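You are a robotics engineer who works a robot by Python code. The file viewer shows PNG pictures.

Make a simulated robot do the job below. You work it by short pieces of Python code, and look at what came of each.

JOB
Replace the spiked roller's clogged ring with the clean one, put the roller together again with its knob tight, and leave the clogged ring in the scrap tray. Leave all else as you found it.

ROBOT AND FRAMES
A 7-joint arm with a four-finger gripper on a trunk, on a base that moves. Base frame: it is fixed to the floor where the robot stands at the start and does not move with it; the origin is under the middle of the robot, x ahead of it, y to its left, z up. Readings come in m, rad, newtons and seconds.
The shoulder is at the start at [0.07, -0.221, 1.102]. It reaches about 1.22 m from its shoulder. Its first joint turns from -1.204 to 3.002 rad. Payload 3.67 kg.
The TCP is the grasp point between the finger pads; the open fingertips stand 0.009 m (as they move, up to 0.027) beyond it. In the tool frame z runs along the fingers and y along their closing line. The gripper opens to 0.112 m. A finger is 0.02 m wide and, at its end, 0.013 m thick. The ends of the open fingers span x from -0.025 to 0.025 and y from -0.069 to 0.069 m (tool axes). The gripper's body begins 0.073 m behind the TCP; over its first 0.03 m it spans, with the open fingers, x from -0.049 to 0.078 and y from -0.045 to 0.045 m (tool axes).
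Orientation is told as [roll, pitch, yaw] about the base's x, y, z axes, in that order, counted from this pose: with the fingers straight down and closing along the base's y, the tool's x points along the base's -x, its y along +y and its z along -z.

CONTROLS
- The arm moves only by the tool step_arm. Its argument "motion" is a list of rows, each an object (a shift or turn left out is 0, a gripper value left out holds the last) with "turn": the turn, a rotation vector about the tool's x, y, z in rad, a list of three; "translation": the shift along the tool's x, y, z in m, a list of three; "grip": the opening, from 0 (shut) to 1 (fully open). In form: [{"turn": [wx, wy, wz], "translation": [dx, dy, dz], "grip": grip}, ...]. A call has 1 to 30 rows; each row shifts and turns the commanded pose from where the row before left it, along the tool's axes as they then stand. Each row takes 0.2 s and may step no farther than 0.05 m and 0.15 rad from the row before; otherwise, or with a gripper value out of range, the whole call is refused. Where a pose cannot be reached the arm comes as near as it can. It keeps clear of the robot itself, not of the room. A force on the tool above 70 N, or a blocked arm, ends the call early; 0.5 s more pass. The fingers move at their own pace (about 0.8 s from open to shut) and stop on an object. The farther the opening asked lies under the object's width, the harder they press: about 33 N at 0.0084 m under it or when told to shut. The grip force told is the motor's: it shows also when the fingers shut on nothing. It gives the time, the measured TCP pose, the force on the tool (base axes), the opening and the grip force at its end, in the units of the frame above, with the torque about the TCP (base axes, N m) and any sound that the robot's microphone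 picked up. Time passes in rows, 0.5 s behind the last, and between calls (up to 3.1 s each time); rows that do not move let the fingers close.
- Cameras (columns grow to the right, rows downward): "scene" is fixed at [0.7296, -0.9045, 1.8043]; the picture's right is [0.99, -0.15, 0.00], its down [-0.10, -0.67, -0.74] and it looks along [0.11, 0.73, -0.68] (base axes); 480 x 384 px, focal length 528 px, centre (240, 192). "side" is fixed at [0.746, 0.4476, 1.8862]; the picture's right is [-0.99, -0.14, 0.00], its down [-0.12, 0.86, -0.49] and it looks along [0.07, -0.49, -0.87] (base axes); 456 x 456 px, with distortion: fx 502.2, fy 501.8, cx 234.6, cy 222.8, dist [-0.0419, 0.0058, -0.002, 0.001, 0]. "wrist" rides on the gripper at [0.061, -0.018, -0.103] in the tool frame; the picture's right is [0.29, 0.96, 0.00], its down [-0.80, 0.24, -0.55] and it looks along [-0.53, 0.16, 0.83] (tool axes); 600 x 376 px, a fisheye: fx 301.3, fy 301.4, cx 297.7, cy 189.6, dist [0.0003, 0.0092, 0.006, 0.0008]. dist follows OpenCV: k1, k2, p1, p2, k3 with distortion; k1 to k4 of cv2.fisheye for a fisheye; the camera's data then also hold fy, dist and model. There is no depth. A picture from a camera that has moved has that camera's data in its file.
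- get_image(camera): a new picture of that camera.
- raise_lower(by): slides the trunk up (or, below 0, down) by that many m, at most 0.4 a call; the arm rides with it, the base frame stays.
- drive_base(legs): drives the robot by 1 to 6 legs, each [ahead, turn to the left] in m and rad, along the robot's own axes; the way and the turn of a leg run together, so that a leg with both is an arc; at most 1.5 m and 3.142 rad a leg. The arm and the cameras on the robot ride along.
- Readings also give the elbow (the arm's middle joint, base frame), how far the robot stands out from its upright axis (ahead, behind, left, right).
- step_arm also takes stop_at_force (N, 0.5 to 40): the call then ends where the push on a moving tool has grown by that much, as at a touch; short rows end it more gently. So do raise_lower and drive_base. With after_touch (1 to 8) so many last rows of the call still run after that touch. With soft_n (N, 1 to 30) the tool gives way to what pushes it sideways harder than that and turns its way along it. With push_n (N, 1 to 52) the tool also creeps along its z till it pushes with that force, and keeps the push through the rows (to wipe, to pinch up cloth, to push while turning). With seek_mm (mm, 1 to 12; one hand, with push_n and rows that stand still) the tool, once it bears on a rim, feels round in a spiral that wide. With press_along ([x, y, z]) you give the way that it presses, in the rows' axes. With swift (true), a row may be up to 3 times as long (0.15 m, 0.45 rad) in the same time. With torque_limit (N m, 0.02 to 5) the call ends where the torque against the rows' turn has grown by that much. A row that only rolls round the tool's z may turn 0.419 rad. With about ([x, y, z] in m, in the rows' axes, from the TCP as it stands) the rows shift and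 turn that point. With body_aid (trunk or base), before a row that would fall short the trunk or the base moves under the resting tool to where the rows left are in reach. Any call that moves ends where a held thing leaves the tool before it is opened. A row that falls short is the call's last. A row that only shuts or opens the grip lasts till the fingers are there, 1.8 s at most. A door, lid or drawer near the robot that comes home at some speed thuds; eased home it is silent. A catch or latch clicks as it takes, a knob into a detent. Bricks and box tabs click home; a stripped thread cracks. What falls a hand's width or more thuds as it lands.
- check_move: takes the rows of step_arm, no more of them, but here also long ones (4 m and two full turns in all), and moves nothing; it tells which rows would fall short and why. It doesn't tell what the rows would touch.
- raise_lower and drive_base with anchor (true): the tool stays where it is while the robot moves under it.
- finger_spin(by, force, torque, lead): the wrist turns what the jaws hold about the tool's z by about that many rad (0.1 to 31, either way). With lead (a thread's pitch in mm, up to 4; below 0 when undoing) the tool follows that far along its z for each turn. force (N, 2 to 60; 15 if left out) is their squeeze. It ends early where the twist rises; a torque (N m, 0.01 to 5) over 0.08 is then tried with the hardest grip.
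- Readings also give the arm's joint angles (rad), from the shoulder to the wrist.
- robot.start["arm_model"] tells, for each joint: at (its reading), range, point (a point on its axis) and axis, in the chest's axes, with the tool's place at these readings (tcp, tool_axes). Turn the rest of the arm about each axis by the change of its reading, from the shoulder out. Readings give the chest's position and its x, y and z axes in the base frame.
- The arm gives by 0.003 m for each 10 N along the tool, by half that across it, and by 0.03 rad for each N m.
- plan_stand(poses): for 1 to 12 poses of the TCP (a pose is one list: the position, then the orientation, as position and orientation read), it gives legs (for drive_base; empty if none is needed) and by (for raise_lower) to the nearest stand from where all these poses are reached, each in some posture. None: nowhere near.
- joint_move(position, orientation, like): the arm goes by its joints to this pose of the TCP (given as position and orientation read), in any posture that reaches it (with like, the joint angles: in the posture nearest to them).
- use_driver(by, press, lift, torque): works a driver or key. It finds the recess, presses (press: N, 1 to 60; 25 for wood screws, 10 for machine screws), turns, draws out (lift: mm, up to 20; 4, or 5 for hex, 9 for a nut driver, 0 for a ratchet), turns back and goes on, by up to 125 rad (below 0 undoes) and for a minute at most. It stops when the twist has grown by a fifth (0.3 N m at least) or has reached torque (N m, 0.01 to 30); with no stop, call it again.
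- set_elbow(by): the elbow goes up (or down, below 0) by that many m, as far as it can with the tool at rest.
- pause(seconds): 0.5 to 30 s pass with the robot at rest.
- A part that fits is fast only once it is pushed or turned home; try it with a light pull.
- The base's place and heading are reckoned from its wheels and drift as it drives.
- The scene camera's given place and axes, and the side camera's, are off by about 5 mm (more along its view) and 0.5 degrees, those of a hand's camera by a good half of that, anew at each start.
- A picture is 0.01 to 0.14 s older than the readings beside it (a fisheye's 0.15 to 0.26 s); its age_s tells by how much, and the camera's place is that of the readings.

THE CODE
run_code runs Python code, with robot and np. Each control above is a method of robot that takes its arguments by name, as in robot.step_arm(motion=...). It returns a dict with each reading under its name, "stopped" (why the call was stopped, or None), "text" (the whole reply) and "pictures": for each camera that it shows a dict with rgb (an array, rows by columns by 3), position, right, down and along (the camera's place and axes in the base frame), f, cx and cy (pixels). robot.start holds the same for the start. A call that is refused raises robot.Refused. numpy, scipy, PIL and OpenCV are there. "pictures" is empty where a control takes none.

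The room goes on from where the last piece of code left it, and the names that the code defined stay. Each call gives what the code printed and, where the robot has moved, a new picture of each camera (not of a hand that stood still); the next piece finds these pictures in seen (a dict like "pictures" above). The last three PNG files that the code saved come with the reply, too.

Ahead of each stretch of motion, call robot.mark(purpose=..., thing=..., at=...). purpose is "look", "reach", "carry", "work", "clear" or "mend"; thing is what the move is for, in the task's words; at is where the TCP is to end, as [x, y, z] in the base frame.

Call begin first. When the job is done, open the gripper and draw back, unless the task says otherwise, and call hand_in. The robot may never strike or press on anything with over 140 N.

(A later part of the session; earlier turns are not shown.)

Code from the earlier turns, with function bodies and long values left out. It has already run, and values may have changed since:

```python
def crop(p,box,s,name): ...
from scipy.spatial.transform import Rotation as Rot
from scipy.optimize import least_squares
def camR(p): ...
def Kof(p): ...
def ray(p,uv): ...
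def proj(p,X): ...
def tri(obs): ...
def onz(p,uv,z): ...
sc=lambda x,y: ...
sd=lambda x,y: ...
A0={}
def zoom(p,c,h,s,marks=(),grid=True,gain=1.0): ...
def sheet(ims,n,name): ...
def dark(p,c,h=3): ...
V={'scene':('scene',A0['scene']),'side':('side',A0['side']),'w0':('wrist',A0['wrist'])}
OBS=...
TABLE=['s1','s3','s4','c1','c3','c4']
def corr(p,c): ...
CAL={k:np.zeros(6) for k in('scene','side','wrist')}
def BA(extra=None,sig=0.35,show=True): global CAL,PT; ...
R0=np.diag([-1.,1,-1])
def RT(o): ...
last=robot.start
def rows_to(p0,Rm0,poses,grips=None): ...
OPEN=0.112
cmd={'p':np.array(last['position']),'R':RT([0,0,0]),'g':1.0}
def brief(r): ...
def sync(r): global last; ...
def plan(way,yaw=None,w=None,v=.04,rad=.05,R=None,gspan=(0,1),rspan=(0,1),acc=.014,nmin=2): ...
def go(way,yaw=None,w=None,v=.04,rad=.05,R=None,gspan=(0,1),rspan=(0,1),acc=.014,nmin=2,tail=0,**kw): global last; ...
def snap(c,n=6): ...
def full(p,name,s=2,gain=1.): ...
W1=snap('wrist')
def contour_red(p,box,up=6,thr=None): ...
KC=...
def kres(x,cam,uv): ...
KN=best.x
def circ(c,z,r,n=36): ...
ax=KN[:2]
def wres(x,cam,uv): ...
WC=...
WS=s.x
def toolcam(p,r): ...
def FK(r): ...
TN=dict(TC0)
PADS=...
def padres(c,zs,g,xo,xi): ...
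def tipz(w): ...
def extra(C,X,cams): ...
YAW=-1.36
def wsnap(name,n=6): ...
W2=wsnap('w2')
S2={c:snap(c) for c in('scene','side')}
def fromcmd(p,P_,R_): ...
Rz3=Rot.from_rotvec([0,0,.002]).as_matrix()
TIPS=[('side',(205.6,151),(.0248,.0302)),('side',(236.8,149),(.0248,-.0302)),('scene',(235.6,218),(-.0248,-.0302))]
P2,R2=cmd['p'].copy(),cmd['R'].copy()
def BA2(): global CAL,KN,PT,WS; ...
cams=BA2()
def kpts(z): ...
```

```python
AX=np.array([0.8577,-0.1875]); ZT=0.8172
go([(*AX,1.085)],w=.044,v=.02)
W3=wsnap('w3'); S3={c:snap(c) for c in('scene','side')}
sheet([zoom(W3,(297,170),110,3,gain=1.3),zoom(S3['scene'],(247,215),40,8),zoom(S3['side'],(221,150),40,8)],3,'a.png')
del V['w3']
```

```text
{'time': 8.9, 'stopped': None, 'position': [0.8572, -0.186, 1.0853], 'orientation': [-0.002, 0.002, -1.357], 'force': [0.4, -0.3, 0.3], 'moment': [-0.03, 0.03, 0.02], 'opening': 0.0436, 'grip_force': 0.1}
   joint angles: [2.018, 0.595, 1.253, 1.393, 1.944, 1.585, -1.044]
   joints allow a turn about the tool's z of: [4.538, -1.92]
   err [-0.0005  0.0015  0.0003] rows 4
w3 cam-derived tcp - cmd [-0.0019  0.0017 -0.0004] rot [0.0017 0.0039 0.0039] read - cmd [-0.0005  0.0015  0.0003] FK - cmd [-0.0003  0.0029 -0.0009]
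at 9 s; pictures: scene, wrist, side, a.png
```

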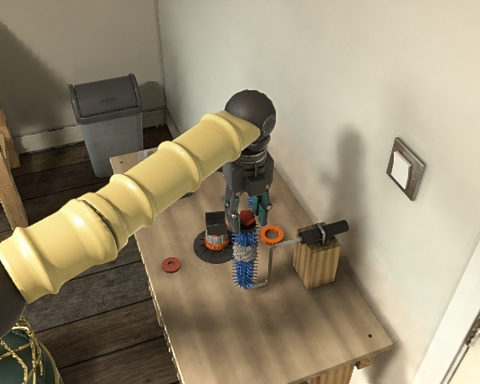

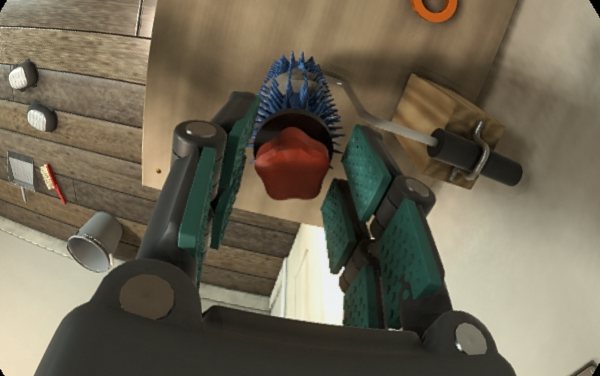

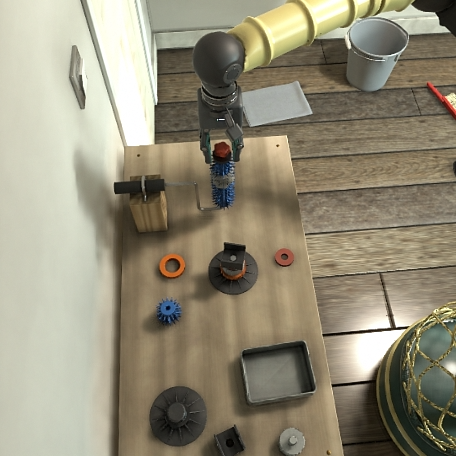

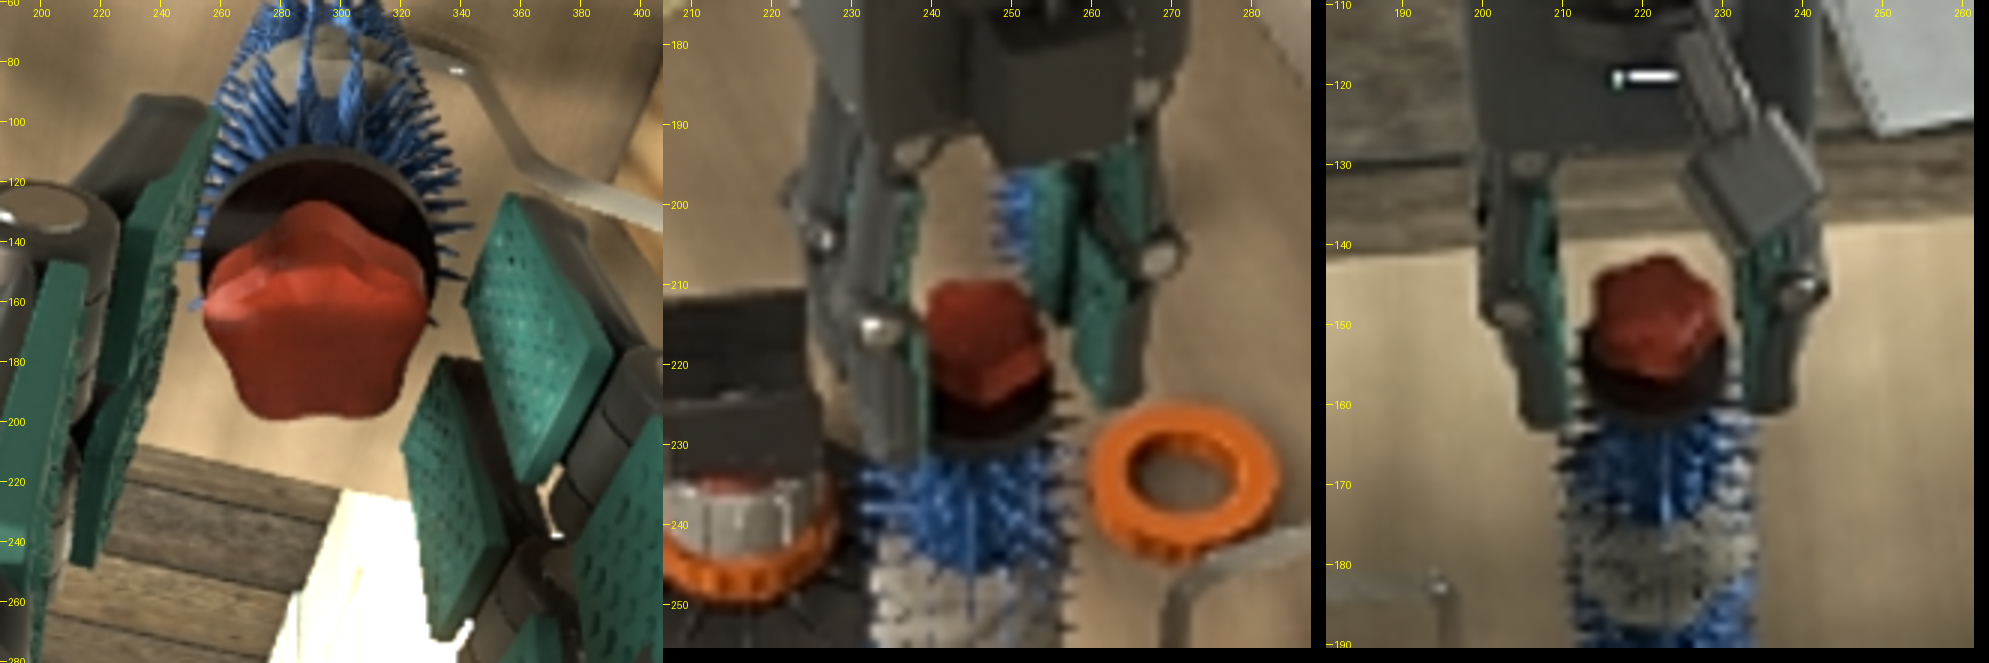

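```python
def wcam(p): return corr(fromcmd(p,p['cmd'][0],Rz3@p['cmd'][1]),CAL['wrist'])
def knobfit(p,box=(235,105,355,225),ph0=None):
    c=contour_red(p,box,thr=18); cam=wcam(p); best=None
    for ph in np.arange(0,1.25,.3):
        s=least_squares(lambda x:kres([x[0],x[1],x[2]-.012,x[2],KN[4],KN[5],x[3]],cam,c)*1e3,[*p['cmd'][0][:2],p['cmd'][0][2]-.012,ph],x_scale=[.001]*3+[.1],loss='soft_l1',f_scale=.3)
        if best is None or s.cost<best.cost: best=s
    print('knob',best.x,'rms',np.std(best.fun),'in tool',p['cmd'][1].T@(best.x[:3]-p['cmd'][0])); return best.x
k3=knobfit(W3); k2=knobfit(W2,(250,95,332,172))
```

```text
knob [ 0.8574 -0.1879  1.071  -0.4175] rms 0.39208992622559047 in tool [-0.0004 -0.0003  0.014 ]
knob [ 0.8574 -0.1869  1.0749  3.3611] rms 0.2547478119095305 in tool [-0.0002 -0.0012  0.0471]
at 9 s; pictures: none, as the robot has not moved
```

```python
robot.mark(purpose='work',thing="the roller's knob",at=[0.858,-0.1875,1.092])
r=robot.finger_spin(by=-25,force=25,torque=1.0,lead=-1.25); print(r['text']); last=r
W4=snap('wrist'); S4={c:snap(c) for c in('scene','side')}
sheet([zoom(W4,(297,170),110,3,gain=1.3),zoom(S4['scene'],(247,215),40,8),zoom(S4['side'],(221,150),40,8)],3,'a.png')
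```

```text
time: 77.8
position: [0.8574, -0.1863, 1.0883]
orientation: [-0.017, -0.001, 0.206]
force: [-0.2, 0.6, -0.3]
mean force: [-0.13, -0.02, 0.22]
moment: [0.02, 0.03, -0.01]
opening: 0.0461
grip_force: 0.1
joint angles: [1.995, 0.599, 1.3, 1.395, 1.901, 1.621, -2.594]
elbow: [0.4821, -0.4852, 1.2793]
trunk travel left (down, up): [-0.55, 0.29]
robot x, y, heading: [-0.0022, 0.0028, 0.003]
stands out: [0.913, 0.28, 0.3, 0.579]
chest position: [0.0005, 0.0003, 1.1021]
chest axes: [[1.0, 0.0, -0.0003], [0.0, 1.0, 0.0005], [0.0003, -0.0005, 1.0]]
fingers rolled: -17.279
strokes: 7
at 78 s; pictures: scene, wrist, side, a.png
```

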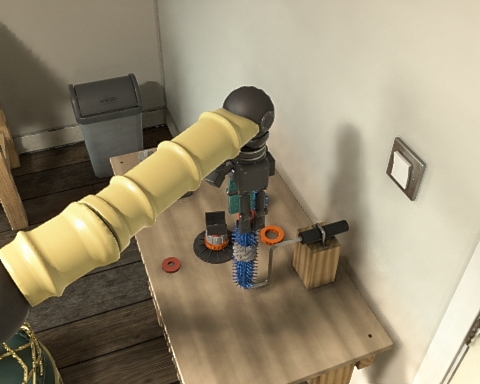

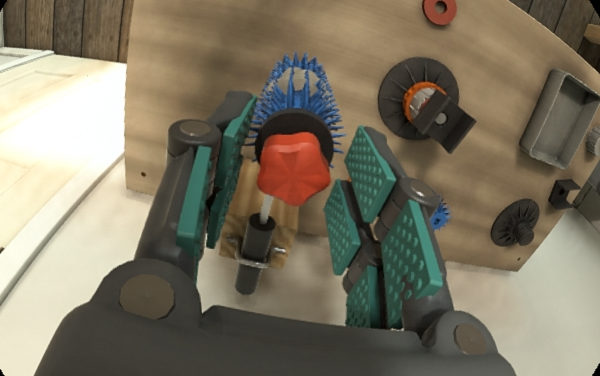

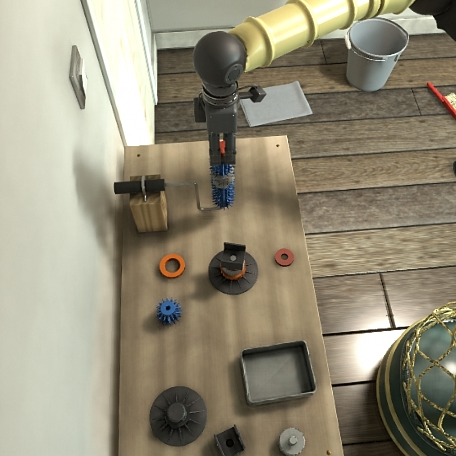

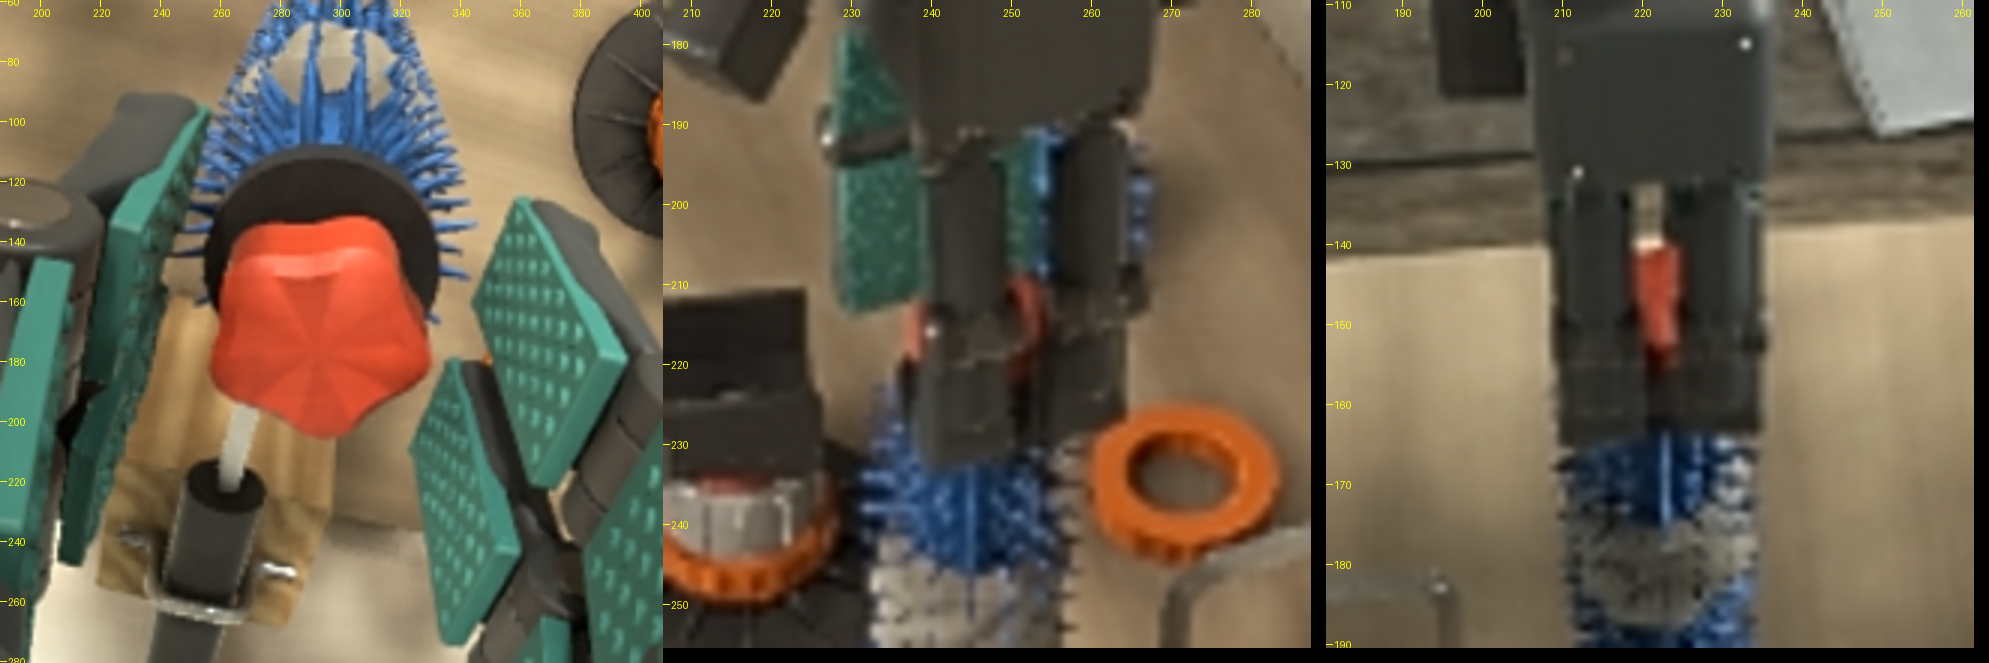

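```python
OFF=np.array([-0.0009,0.0013,0.0004])  # readings minus my frame
def est(r,p=None):
    Ps=[np.array(r['position']),FK(r)]; Rs=[RT(r['orientation'])]
    if p is not None:
        R=camR(p).T@camR(TN); Ps.append(p['position']-R@TN['position']); Rs.append(R)
    return np.mean(Ps,0)-OFF, Rz3.T@Rot.from_matrix(Rs).mean().as_matrix()
W4['cmd']=est(last,W4); print(W4['cmd'][0],Rot.from_matrix(W4['cmd'][1]@R0).as_euler('xyz'))
k4=knobfit(W4)
def knobfit2(p,box=(235,105,355,225),thr=None):
    c=contour_red(p,box,thr=thr); cam=wcam(p); best=None
    for ph in np.arange(0,1.25,.3):
        s=least_squares(lambda x:kres([*AX,x[0]-.012,x[0],x[2],KN[5],x[1]],cam,c)*1e3,[p['cmd'][0][2]-.012,ph,.015],x_scale=[.001,.1,.001],loss='soft_l1',f_scale=.3)
        if best is None or s.cost<best.cost: best=s
    print('knob on axis',best.x,np.std(best.fun))
knobfit2(W3);knobfit2(W4)
```

```text
[ 0.8577 -0.1874  1.0882] [-0.017  -0.0009  0.2043]
knob [ 0.8571 -0.1882  1.0784  0.5906] rms 0.22331225571788843 in tool [ 0.0007 -0.0005  0.0098]
knob on axis [ 1.0715 -0.4152  0.0151] 0.4383885763438203
knob on axis [1.077  0.5894 0.015 ] 0.39813910063369434
at 78 s; pictures: none, as the robot has not moved
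```

```python
robot.mark(purpose='work',thing="the roller's knob",at=[0.858,-0.1875,1.094])
r=robot.finger_spin(by=-17,force=20,torque=1.0,lead=-2.0); print(r['text']); last=r
W5=snap('wrist'); S5={c:snap(c) for c in('scene','side')}; W5['cmd']=est(last,W5)
print(W5['cmd'][0],Rot.from_matrix(W5['cmd'][1]@R0).as_euler('xyz'))
sheet([zoom(W5,(297,170),110,3,gain=1.3),zoom(S5['scene'],(247,215),40,8),zoom(S5['side'],(221,150),40,8)],3,'a.png')
k5=knobfit(W5);knobfit2(W5)
```

```text
time: 118.3
position: [0.8569, -0.1862, 1.0974]
orientation: [-0.016, -0.005, 0.21]
force: [-0.2, 0.6, 1.1]
moment: [-0.02, -0.04, -0.02]
opening: 0.0306
grip_force: 32.8
joint angles: [2.011, 0.597, 1.295, 1.391, 1.909, 1.621, -2.599]
elbow: [0.4797, -0.4836, 1.2855]
trunk travel left (down, up): [-0.55, 0.29]
robot x, y, heading: [-0.0022, 0.0028, 0.003]
stands out: [0.911, 0.28, 0.3, 0.578]
chest position: [0.0005, 0.0003, 1.1021]
chest axes: [[1.0, 0.0, -0.0003], [0.0, 1.0, 0.0005], [0.0003, -0.0005, 1.0]]
fingers rolled: -9.425
strokes: 4
stopped: it has come off its thread and is still held
[ 0.8572 -0.1873  1.0984] [-0.0169 -0.005   0.2087]
knob [ 0.8578 -0.187   1.0841  0.0384] rms 0.6145584909376239 in tool [-0.0006  0.0005  0.0143]
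knob on axis [1.0847 0.0318 0.0148] 1.5337304848093378
at 118 s; pictures: scene, wrist, side, a.png
```

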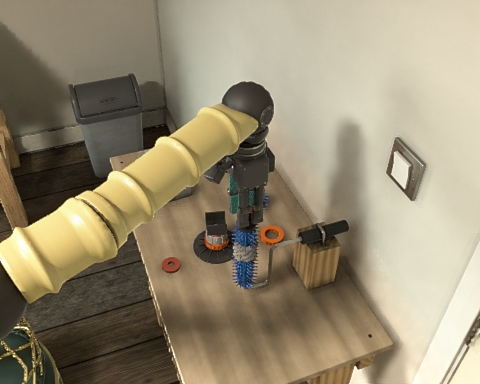

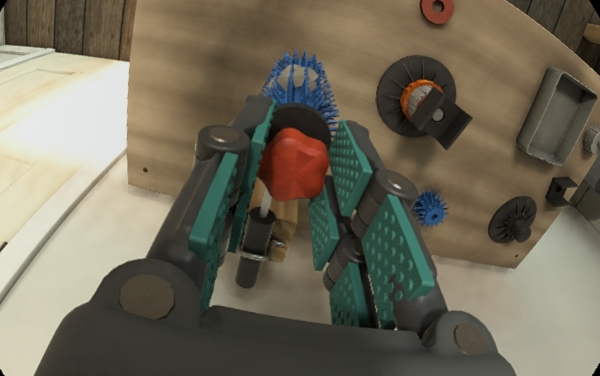

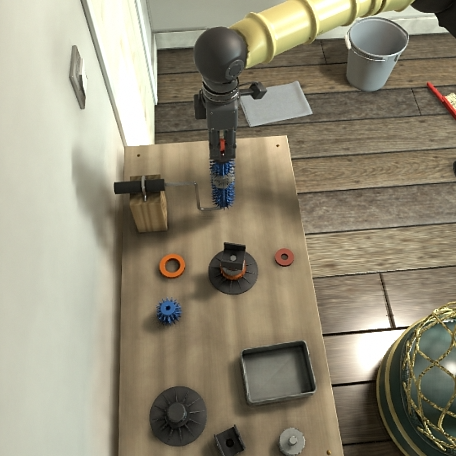

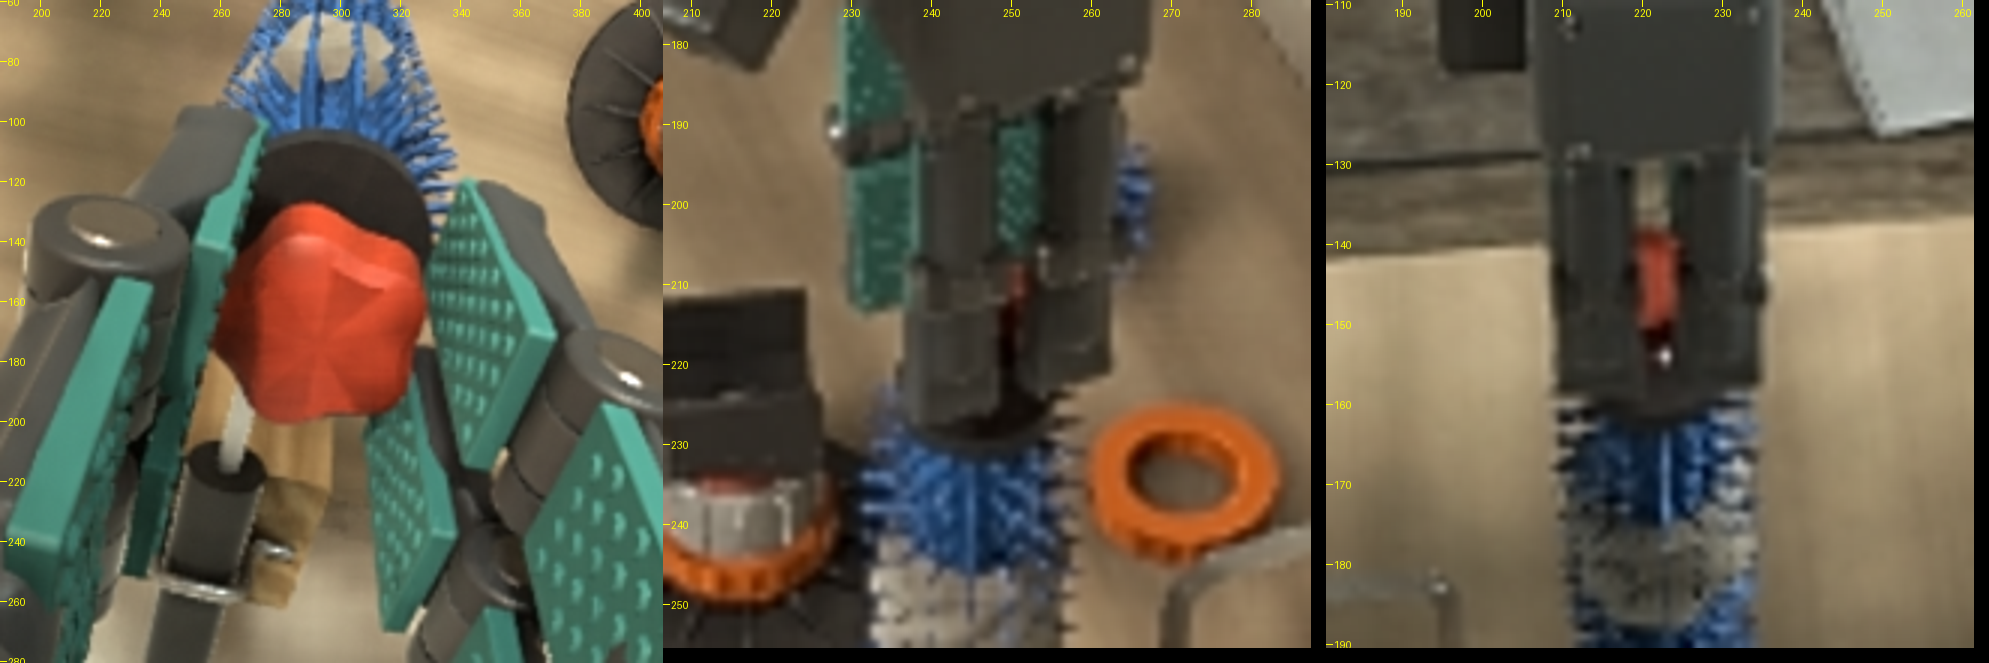

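```python
cmd['p'],cmd['R']=W5['cmd'][0].copy(),W5['cmd'][1].copy(); cmd['g']=0.0
KP=np.array([0.775,-0.345])
robot.mark(purpose='carry',thing="the roller's knob",at=[*KP,0.85])
go([(cmd['p'][0],cmd['p'][1],1.15),(0.80,-0.29,1.12),(*KP,1.0),(*KP,0.90)],yaw=YAW,v=.04,rad=.03,rspan=(.12,.85))
W6=wsnap('w6'); del V['w6']; S6={c:snap(c) for c in('scene','side')}
sheet([zoom(W6,(297,170),110,3,gain=1.3),zoom(S6['scene'],(247,225),30,11),zoom(S6['side'],(221,155),30,11),zoom(S6['scene'],proj(cams['scene'],cmd['p']-[0,0,.02]),30,11),zoom(S6['side'],proj(cams['side'],cmd['p']-[0,0,.02]),30,11)],3,'a.png')
```

```text
{'time': 122.4, 'stopped': None, 'position': [0.7757, -0.3449, 0.8988], 'orientation': [-0.006, 0.0, -1.356], 'force': [0.1, -0.1, -0.2], 'moment': [0.05, 0.04, 0.01], 'opening': 0.0306, 'grip_force': 32.6}
   joint angles: [1.979, 0.913, 1.035, 1.695, 1.796, 1.347, -1.094]
   joints allow a turn about the tool's z of: [4.189, -1.92]
   err [ 0.0007  0.0001 -0.0012] rows 18
w6 cam-derived tcp - cmd [-0.0006  0.0015 -0.0003] rot [-0.0007  0.0063  0.0034] read - cmd [ 0.0007  0.0001 -0.0012] FK - cmd [ 0.0005  0.002  -0.0008]
at 122 s; pictures: scene, wrist, side
```

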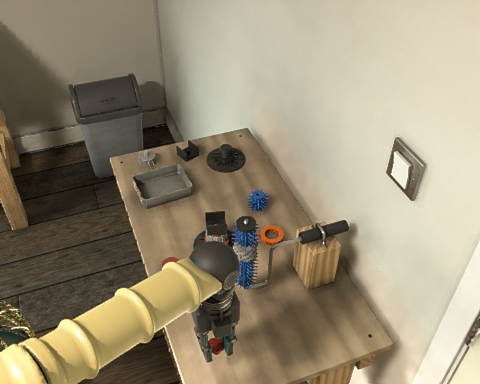

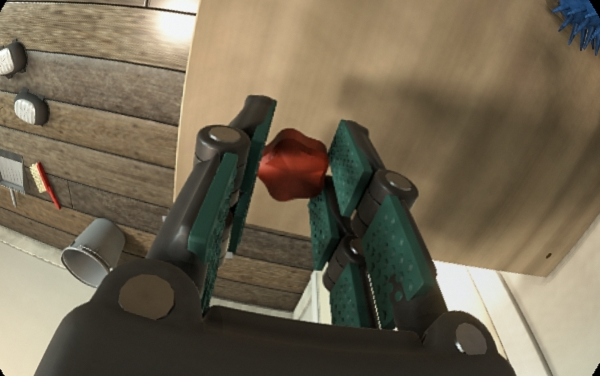

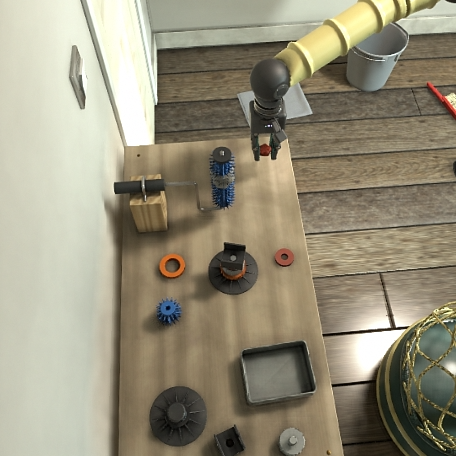

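View /workdir/runs/start0/a.png

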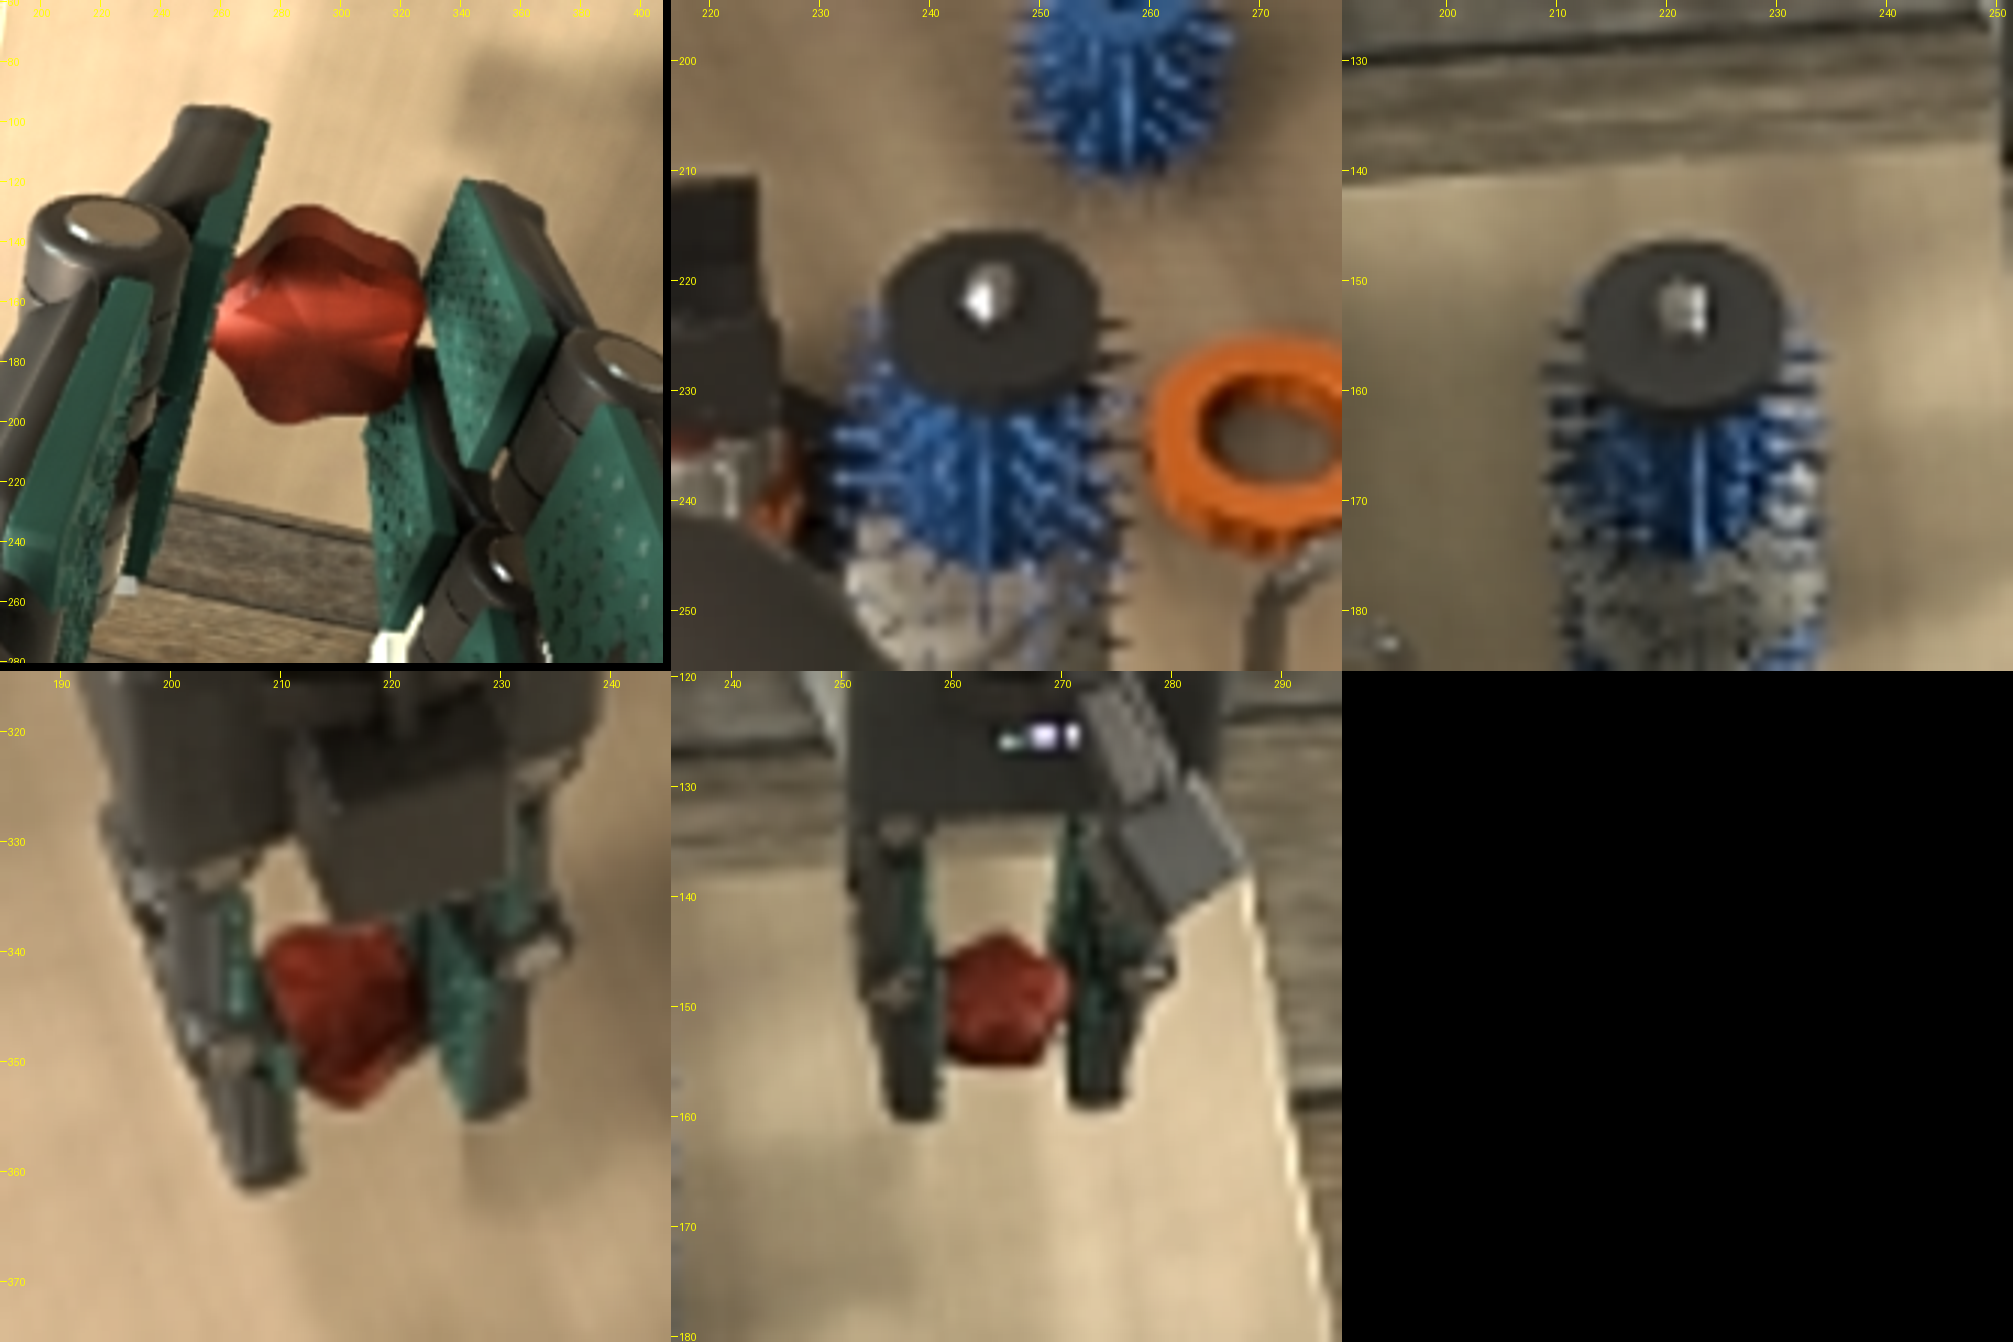

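```python
go([(*KP,0.859)],v=.02)
r=robot.step_arm(motion=[{'translation':[0,0,.002]}]*9,stop_at_force=2.5); brief(r); last=r
W7=snap('wrist'); W7['cmd']=est(last,W7); print(W7['cmd'][0],Rot.from_matrix(W7['cmd'][1]@R0).as_euler('xyz')); k7=knobfit(W7)
zoom(W7,(297,170),110,4,gain=1.3).save('b.png')
```

```text
{'time': 123.6, 'stopped': None, 'position': [0.7752, -0.3447, 0.8573], 'orientation': [-0.005, -0.002, -1.357], 'force': [0.3, 0.3, -0.1], 'moment': [0.0, 0.0, 0.03], 'opening': 0.0306, 'grip_force': 32.8}
   joint angles: [1.936, 0.909, 1.012, 1.696, 1.766, 1.292, -1.087]
   joints allow a turn about the tool's z of: [4.712, -1.92]
   err [ 0.0002  0.0003 -0.0017] rows 4
{'time': 125.1, 'stopped': "stopped in row 5: the force on the tool changed by as much as was asked; the commanded pose now lies on the row's line, as far along as the tool got", 'position': [0.7755, -0.3447, 0.8514], 'orientation': [-0.006, -0.002, -1.358], 'force': [0.1, 0.3, 0.9], 'moment': [0.01, 0.02, -0.03], 'opening': 0.0306, 'grip_force': 32.5}
   joint angles: [1.929, 0.908, 1.009, 1.693, 1.763, 1.283, -1.087]
   joints allow a turn about the tool's z of: [4.712, -1.92]
   stopped in row 5: the force on the tool changed by as much as was asked; the commanded pose now lies on the row's line, as far along as the tool got
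[ 0.7763 -0.3457  0.8515] [-0.0061 -0.0014 -1.3589]
knob [ 0.7779 -0.3488  0.8335  0.9438] rms 0.7215327934724934 in tool [-0.0034  0.001   0.018 ]
at 125 s; pictures: scene, wrist, side, b.png
```

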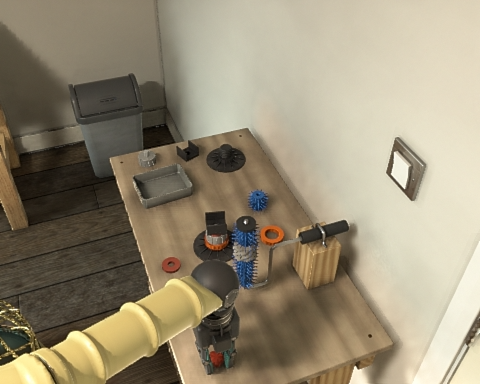

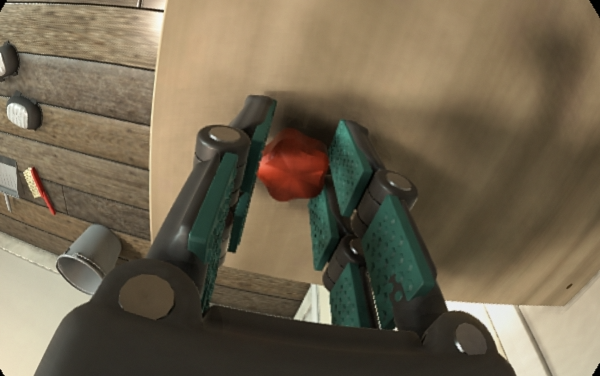

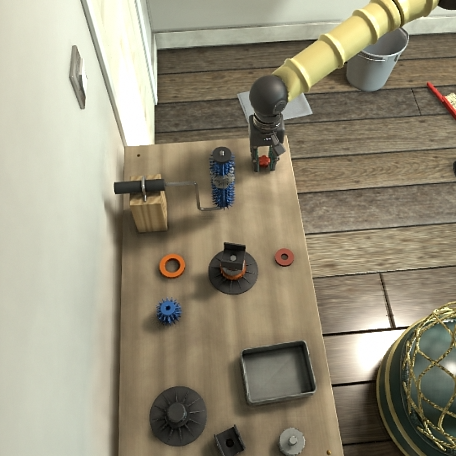

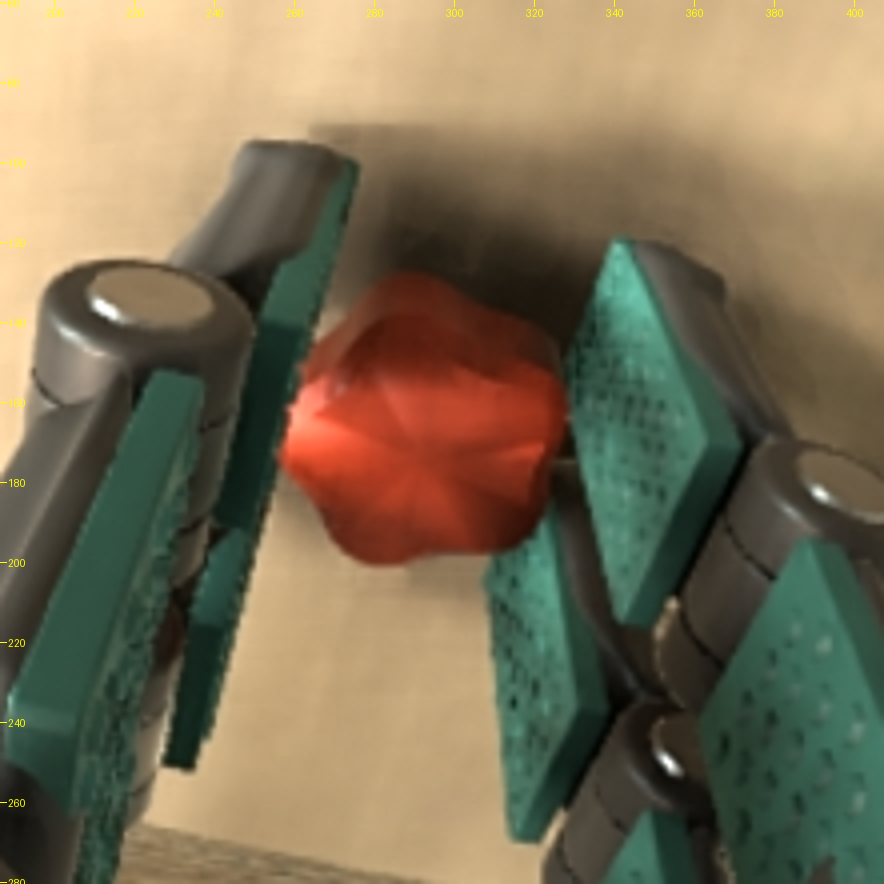

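```python
cmd['p']=W7['cmd'][0].copy(); cmd['R']=W7['cmd'][1].copy(); KNOB_REL=cmd['p'].copy()
def grip(w,n=1,**kw):
    global last
    r=robot.step_arm(motion=[{'grip':w/OPEN}]*n,**kw); cmd['g']=w/OPEN; last=r; brief(r); return r
robot.mark(purpose='clear',thing="the roller's knob",at=[*KP,0.90])
grip(.046)
robot.mark(purpose='reach',thing="the roller's end washer",at=[*AX,1.074])
go([(cmd['p'][0],cmd['p'][1],1.03),(0.82,-0.26,1.135),(*AX,1.135),(*AX,1.10)],yaw=YAW,w=.054,v=.045,rad=.04,gspan=(.2,.8))
W8=wsnap('w8'); S8={c:snap(c) for c in('scene','side')}
sheet([zoom(W8,(292,125),55,6,gain=1.5),zoom(S8['scene'],(247,220),30,11),zoom(S8['side'],(221,150),30,11),zoom(S8['scene'],proj(cams['scene'],[*KP,.83]),30,11),zoom(S8['side'],proj(cams['side'],[*KP,.83]),30,11)],3,'c.png')
```

```text
{'time': 125.8, 'stopped': None, 'position': [0.7751, -0.3448, 0.8511], 'orientation': [-0.006, 0.0, -1.358], 'force': [-0.5, -0.2, -0.4], 'moment': [0.0, -0.03, 0.03], 'opening': 0.0456, 'grip_force': 0.1}
   mean force: [0.25, -0.03, 0.47]
   joint angles: [1.929, 0.908, 1.009, 1.695, 1.763, 1.283, -1.087]
   joints allow a turn about the tool's z of: [4.712, -1.92]
{'time': 128.9, 'stopped': None, 'position': [0.8544, -0.1851, 1.1009], 'orientation': [0.003, 0.002, -1.354], 'force': [0.1, 0.0, 0.1], 'moment': [-0.01, 0.01, 0.02], 'opening': 0.0539, 'grip_force': 0.1}
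   joint angles: [2.094, 0.579, 1.157, 1.393, 2.016, 1.545, -1.066]
   joints allow a turn about the tool's z of: [4.538, -1.92]
   err [-0.0033  0.0024  0.0009] rows 13
w8 cam-derived tcp - cmd [-0.0044  0.0015  0.0016] rot [ 0.0038 -0.0011  0.0042] read - cmd [-0.0033  0.0024  0.0009] FK - cmd [-0.0039  0.0017  0.0004]
at 129 s; pictures: scene, wrist, side
```

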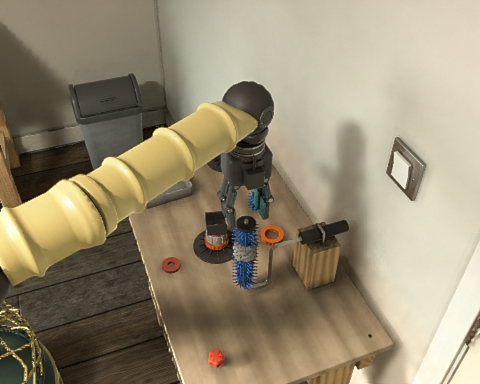

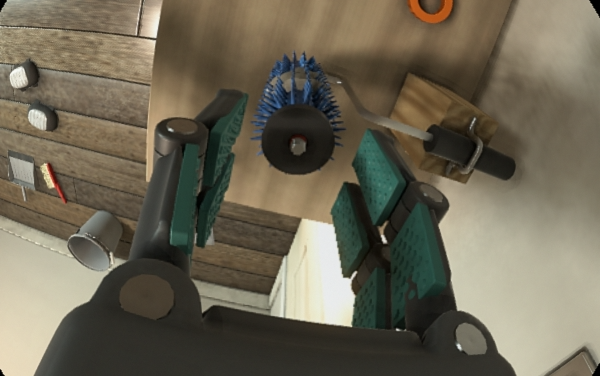

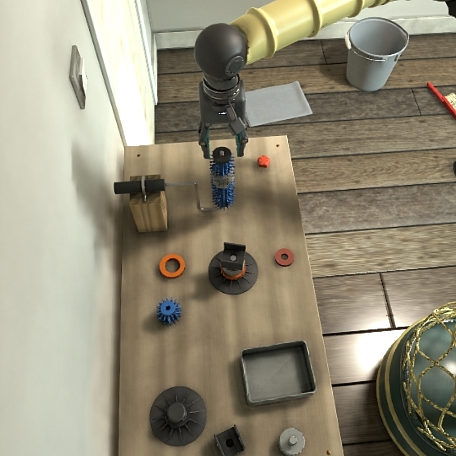

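```python
W8['cmd']=est(last,W8); print(W8['cmd'][0],Rot.from_matrix(W8['cmd'][1]@R0).as_euler('xyz'))
c8=wcam(W8)
def edge_pts(p,c,r0,r1,n=48,fn=None,angs=None):
    from scipy.ndimage import map_coordinates
    a=np.asarray(p['rgb'],float); g=fn(a) if fn else a.max(2); out=[]
    for t in (angs if angs is not None else np.linspace(0,2*np.pi,n,endpoint=False)):
        rr=np.arange(r0,r1,.1); v=map_coordinates(g,[c[1]+rr*np.sin(t),c[0]+rr*np.cos(t)],order=3); k=np.argmax(np.gradient(v)); out.append((c[0]+rr[k]*np.cos(t),c[1]+rr[k]*np.sin(t)))
    return np.array(out)
E8=edge_pts(W8,(297.5,139.5),31,41)
sheet([zoom(W8,(297,135),50,7,E8.tolist()+proj(c8,np.r_[circ(AX,1.054,.0195,16)]).tolist(),gain=2.0),zoom(W8,(297,145),16,21,gain=1.6)],2,'a.png')
s=least_squares(lambda x:wres([x[0],x[1],x[2]-.008,x[2],.0195],c8,E8)*1e3,[*AX,1.054],x_scale=.001,loss='soft_l1',f_scale=.2);print(s.x,np.std(s.fun))
sheet([zoom(S8['scene'],proj(cams['scene'],[*KP,.83]),20,11),zoom(S8['side'],proj(cams['side'],[*KP,.83]),20,11)],2,'b.png')
```

```text
[ 0.8548 -0.1869  1.1006] [ 0.0024  0.0027 -1.3569]
[ 0.8572 -0.1864  1.0553] 0.643878631824831
at 129 s; pictures: a.png, b.png
```

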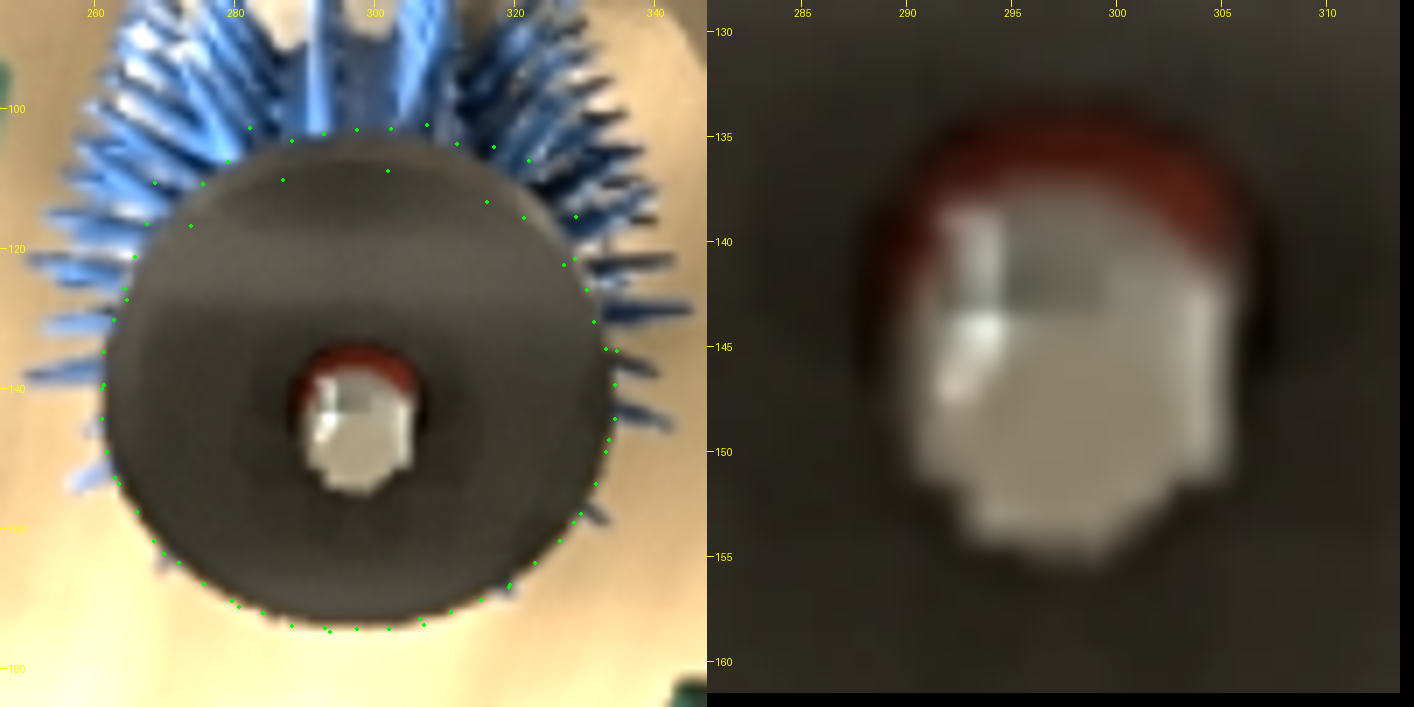

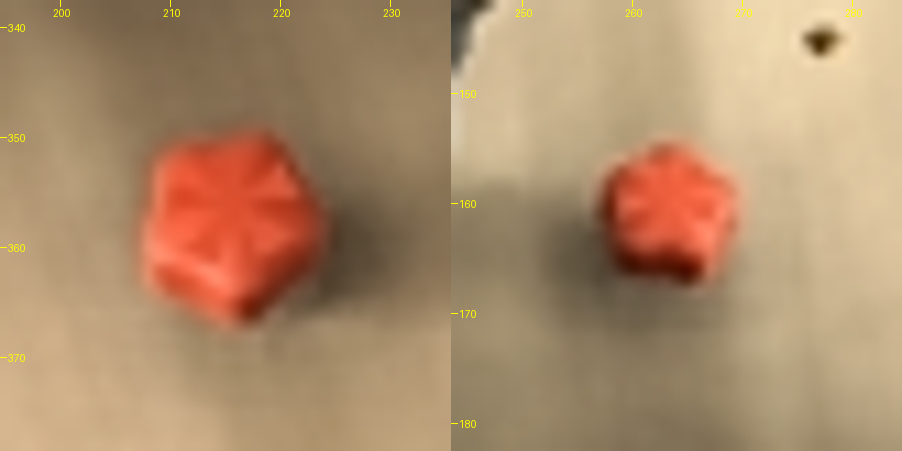

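```python
cmd['p']=W8['cmd'][0].copy(); cmd['R']=Rot.from_rotvec([.0035,0.0005,.001]).as_matrix()@cmd['R']
AX=np.array([0.8575,-0.1872])
go([(*AX,1.088),(*AX,1.074)],yaw=YAW,v=.01,rad=.008,stop_at_force=4)
robot.mark(purpose='reach',thing="the roller's end washer",at=[*AX,1.074])
grip(0.0)
W9=wsnap('w9'); del V['w9']; S9={c:snap(c) for c in('scene','side')}
sheet([zoom(W9,(297,160),90,3,gain=1.5),zoom(S9['scene'],(247,225),25,10),zoom(S9['side'],(221,155),25,10)],3,'a.png')
```

```text
{'time': 130.3, 'stopped': None, 'position': [0.8571, -0.1869, 1.0732], 'orientation': [0.001, 0.002, -1.356], 'force': [0.6, -0.3, 0.0], 'moment': [-0.02, -0.03, 0.0], 'opening': 0.0539, 'grip_force': 0.0}
   joint angles: [2.07, 0.583, 1.147, 1.407, 2.0, 1.513, -1.063]
   joints allow a turn about the tool's z of: [4.538, -1.92]
   err [-0.0004  0.0003 -0.0008] rows 4
{'time': 131.2, 'stopped': None, 'position': [0.8573, -0.1874, 1.0758], 'orientation': [0.009, 0.001, -1.358], 'force': [-0.4, -0.4, 1.3], 'moment': [0.01, -0.02, -0.02], 'opening': 0.038, 'grip_force': 32.6}
   mean force: [-0.02, 0.22, 0.81]
   joint angles: [2.073, 0.585, 1.145, 1.412, 1.993, 1.508, -1.058]
   joints allow a turn about the tool's z of: [4.538, -1.92]
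w9 cam-derived tcp - cmd [-0.0011  0.0007  0.0019] rot [ 0.0016 -0.0108  0.0024] read - cmd [-0.0002 -0.0002  0.0018] FK - cmd [-0.0008  0.0001  0.0006]
at 131 s; pictures: scene, wrist, side, a.png
```

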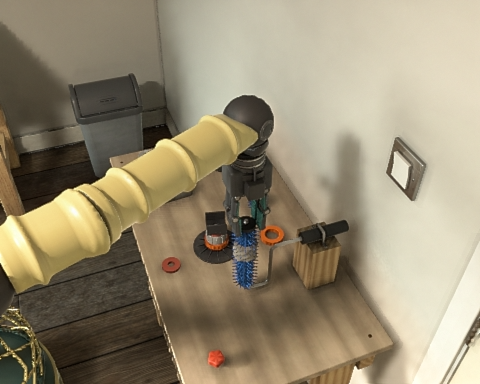

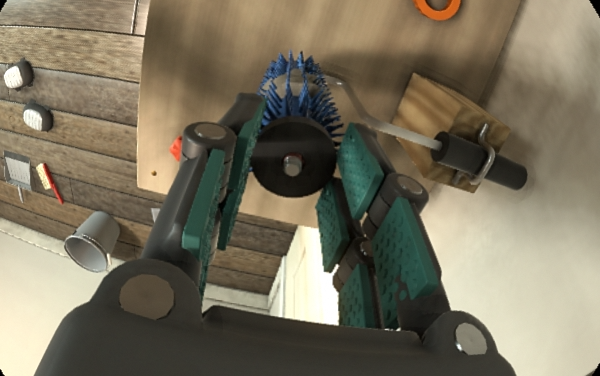

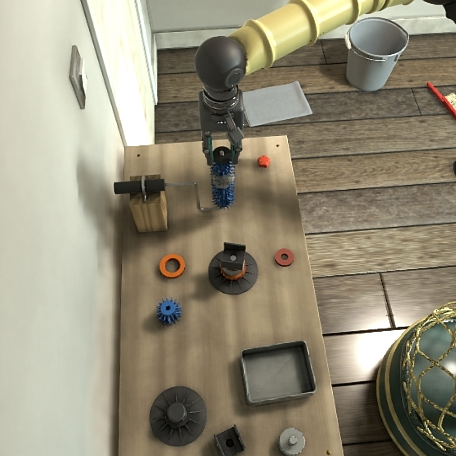

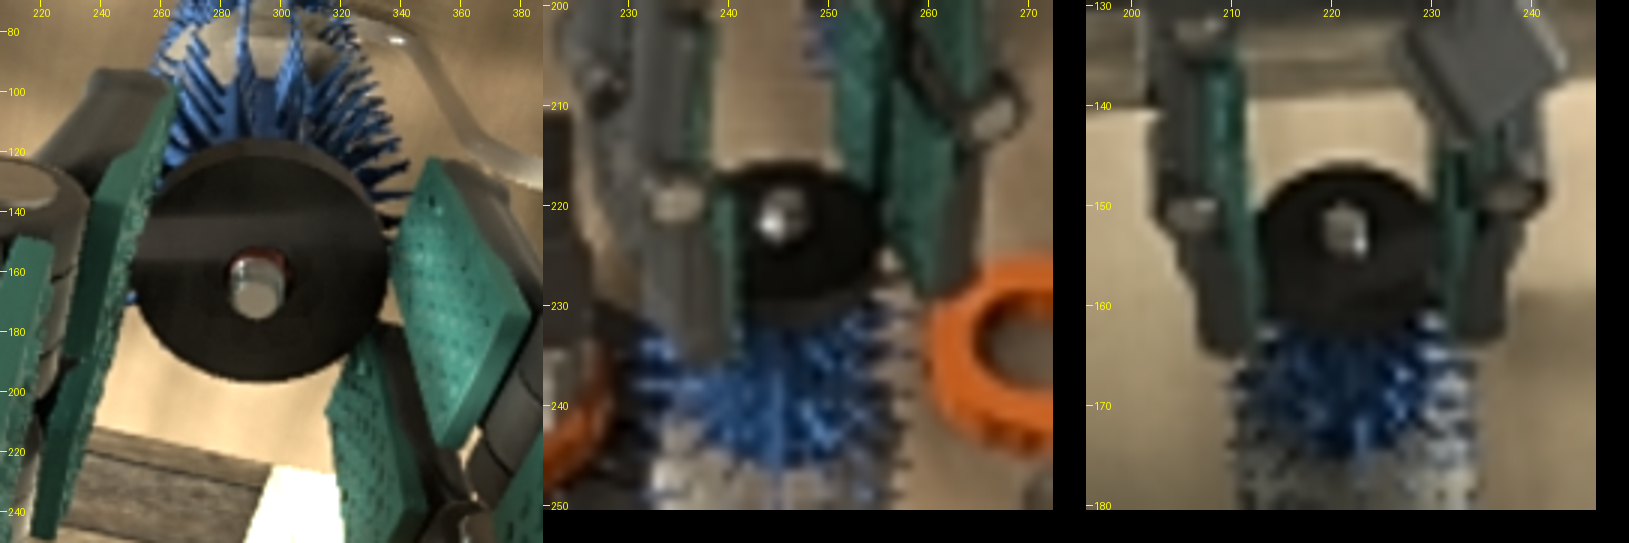

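```python
WP=np.array([0.757,-0.272])
def touch(d,f=2.5,step=.002):
    global last
    n=int(np.ceil(d/step)); t=(cmd['R'].T@np.array([0,0,-step])).tolist()
    r=robot.step_arm(motion=[{'translation':t}]*n,stop_at_force=f); brief(r); last=r
    p=snap('wrist'); p['cmd']=est(r,p); p['read']=r
    if r['stopped']: cmd['p']=np.array([cmd['p'][0],cmd['p'][1],p['cmd'][0][2]])
    else: cmd['p']=cmd['p']-[0,0,n*step]
    print('est',p['cmd'][0],Rot.from_matrix(p['cmd'][1]@R0).as_euler('xyz')); return p
robot.mark(purpose='carry',thing="the roller's end washer",at=[*WP,0.846])
go([(*AX,1.112)],v=.02,acc=.008)
W10=wsnap('w10'); del V['w10']; S10={c:snap(c) for c in('scene','side')}
sheet([zoom(W10,(297,150),90,3,gain=1.5),zoom(S10['scene'],(247,220),25,10),zoom(S10['side'],(221,150),25,10)],3,'a.png')
```

```text
{'time': 132.5, 'stopped': None, 'position': [0.8573, -0.1875, 1.1133], 'orientation': [0.007, -0.001, -1.356], 'force': [0.3, 0.8, 0.0], 'moment': [0.0, -0.01, 0.04], 'opening': 0.038, 'grip_force': 32.7}
   joint angles: [2.103, 0.571, 1.159, 1.375, 2.018, 1.557, -1.075]
   joints allow a turn about the tool's z of: [4.538, -1.92]
   err [-0.0002 -0.0003  0.0013] rows 5
w10 cam-derived tcp - cmd [-0.0008  0.0005  0.0028] rot [-0.0003 -0.0068  0.0029] read - cmd [-0.0002 -0.0003  0.0013] FK - cmd [-0.0003  0.0009 -0.0001]
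at 132 s; pictures: scene, wrist, side, a.png
```

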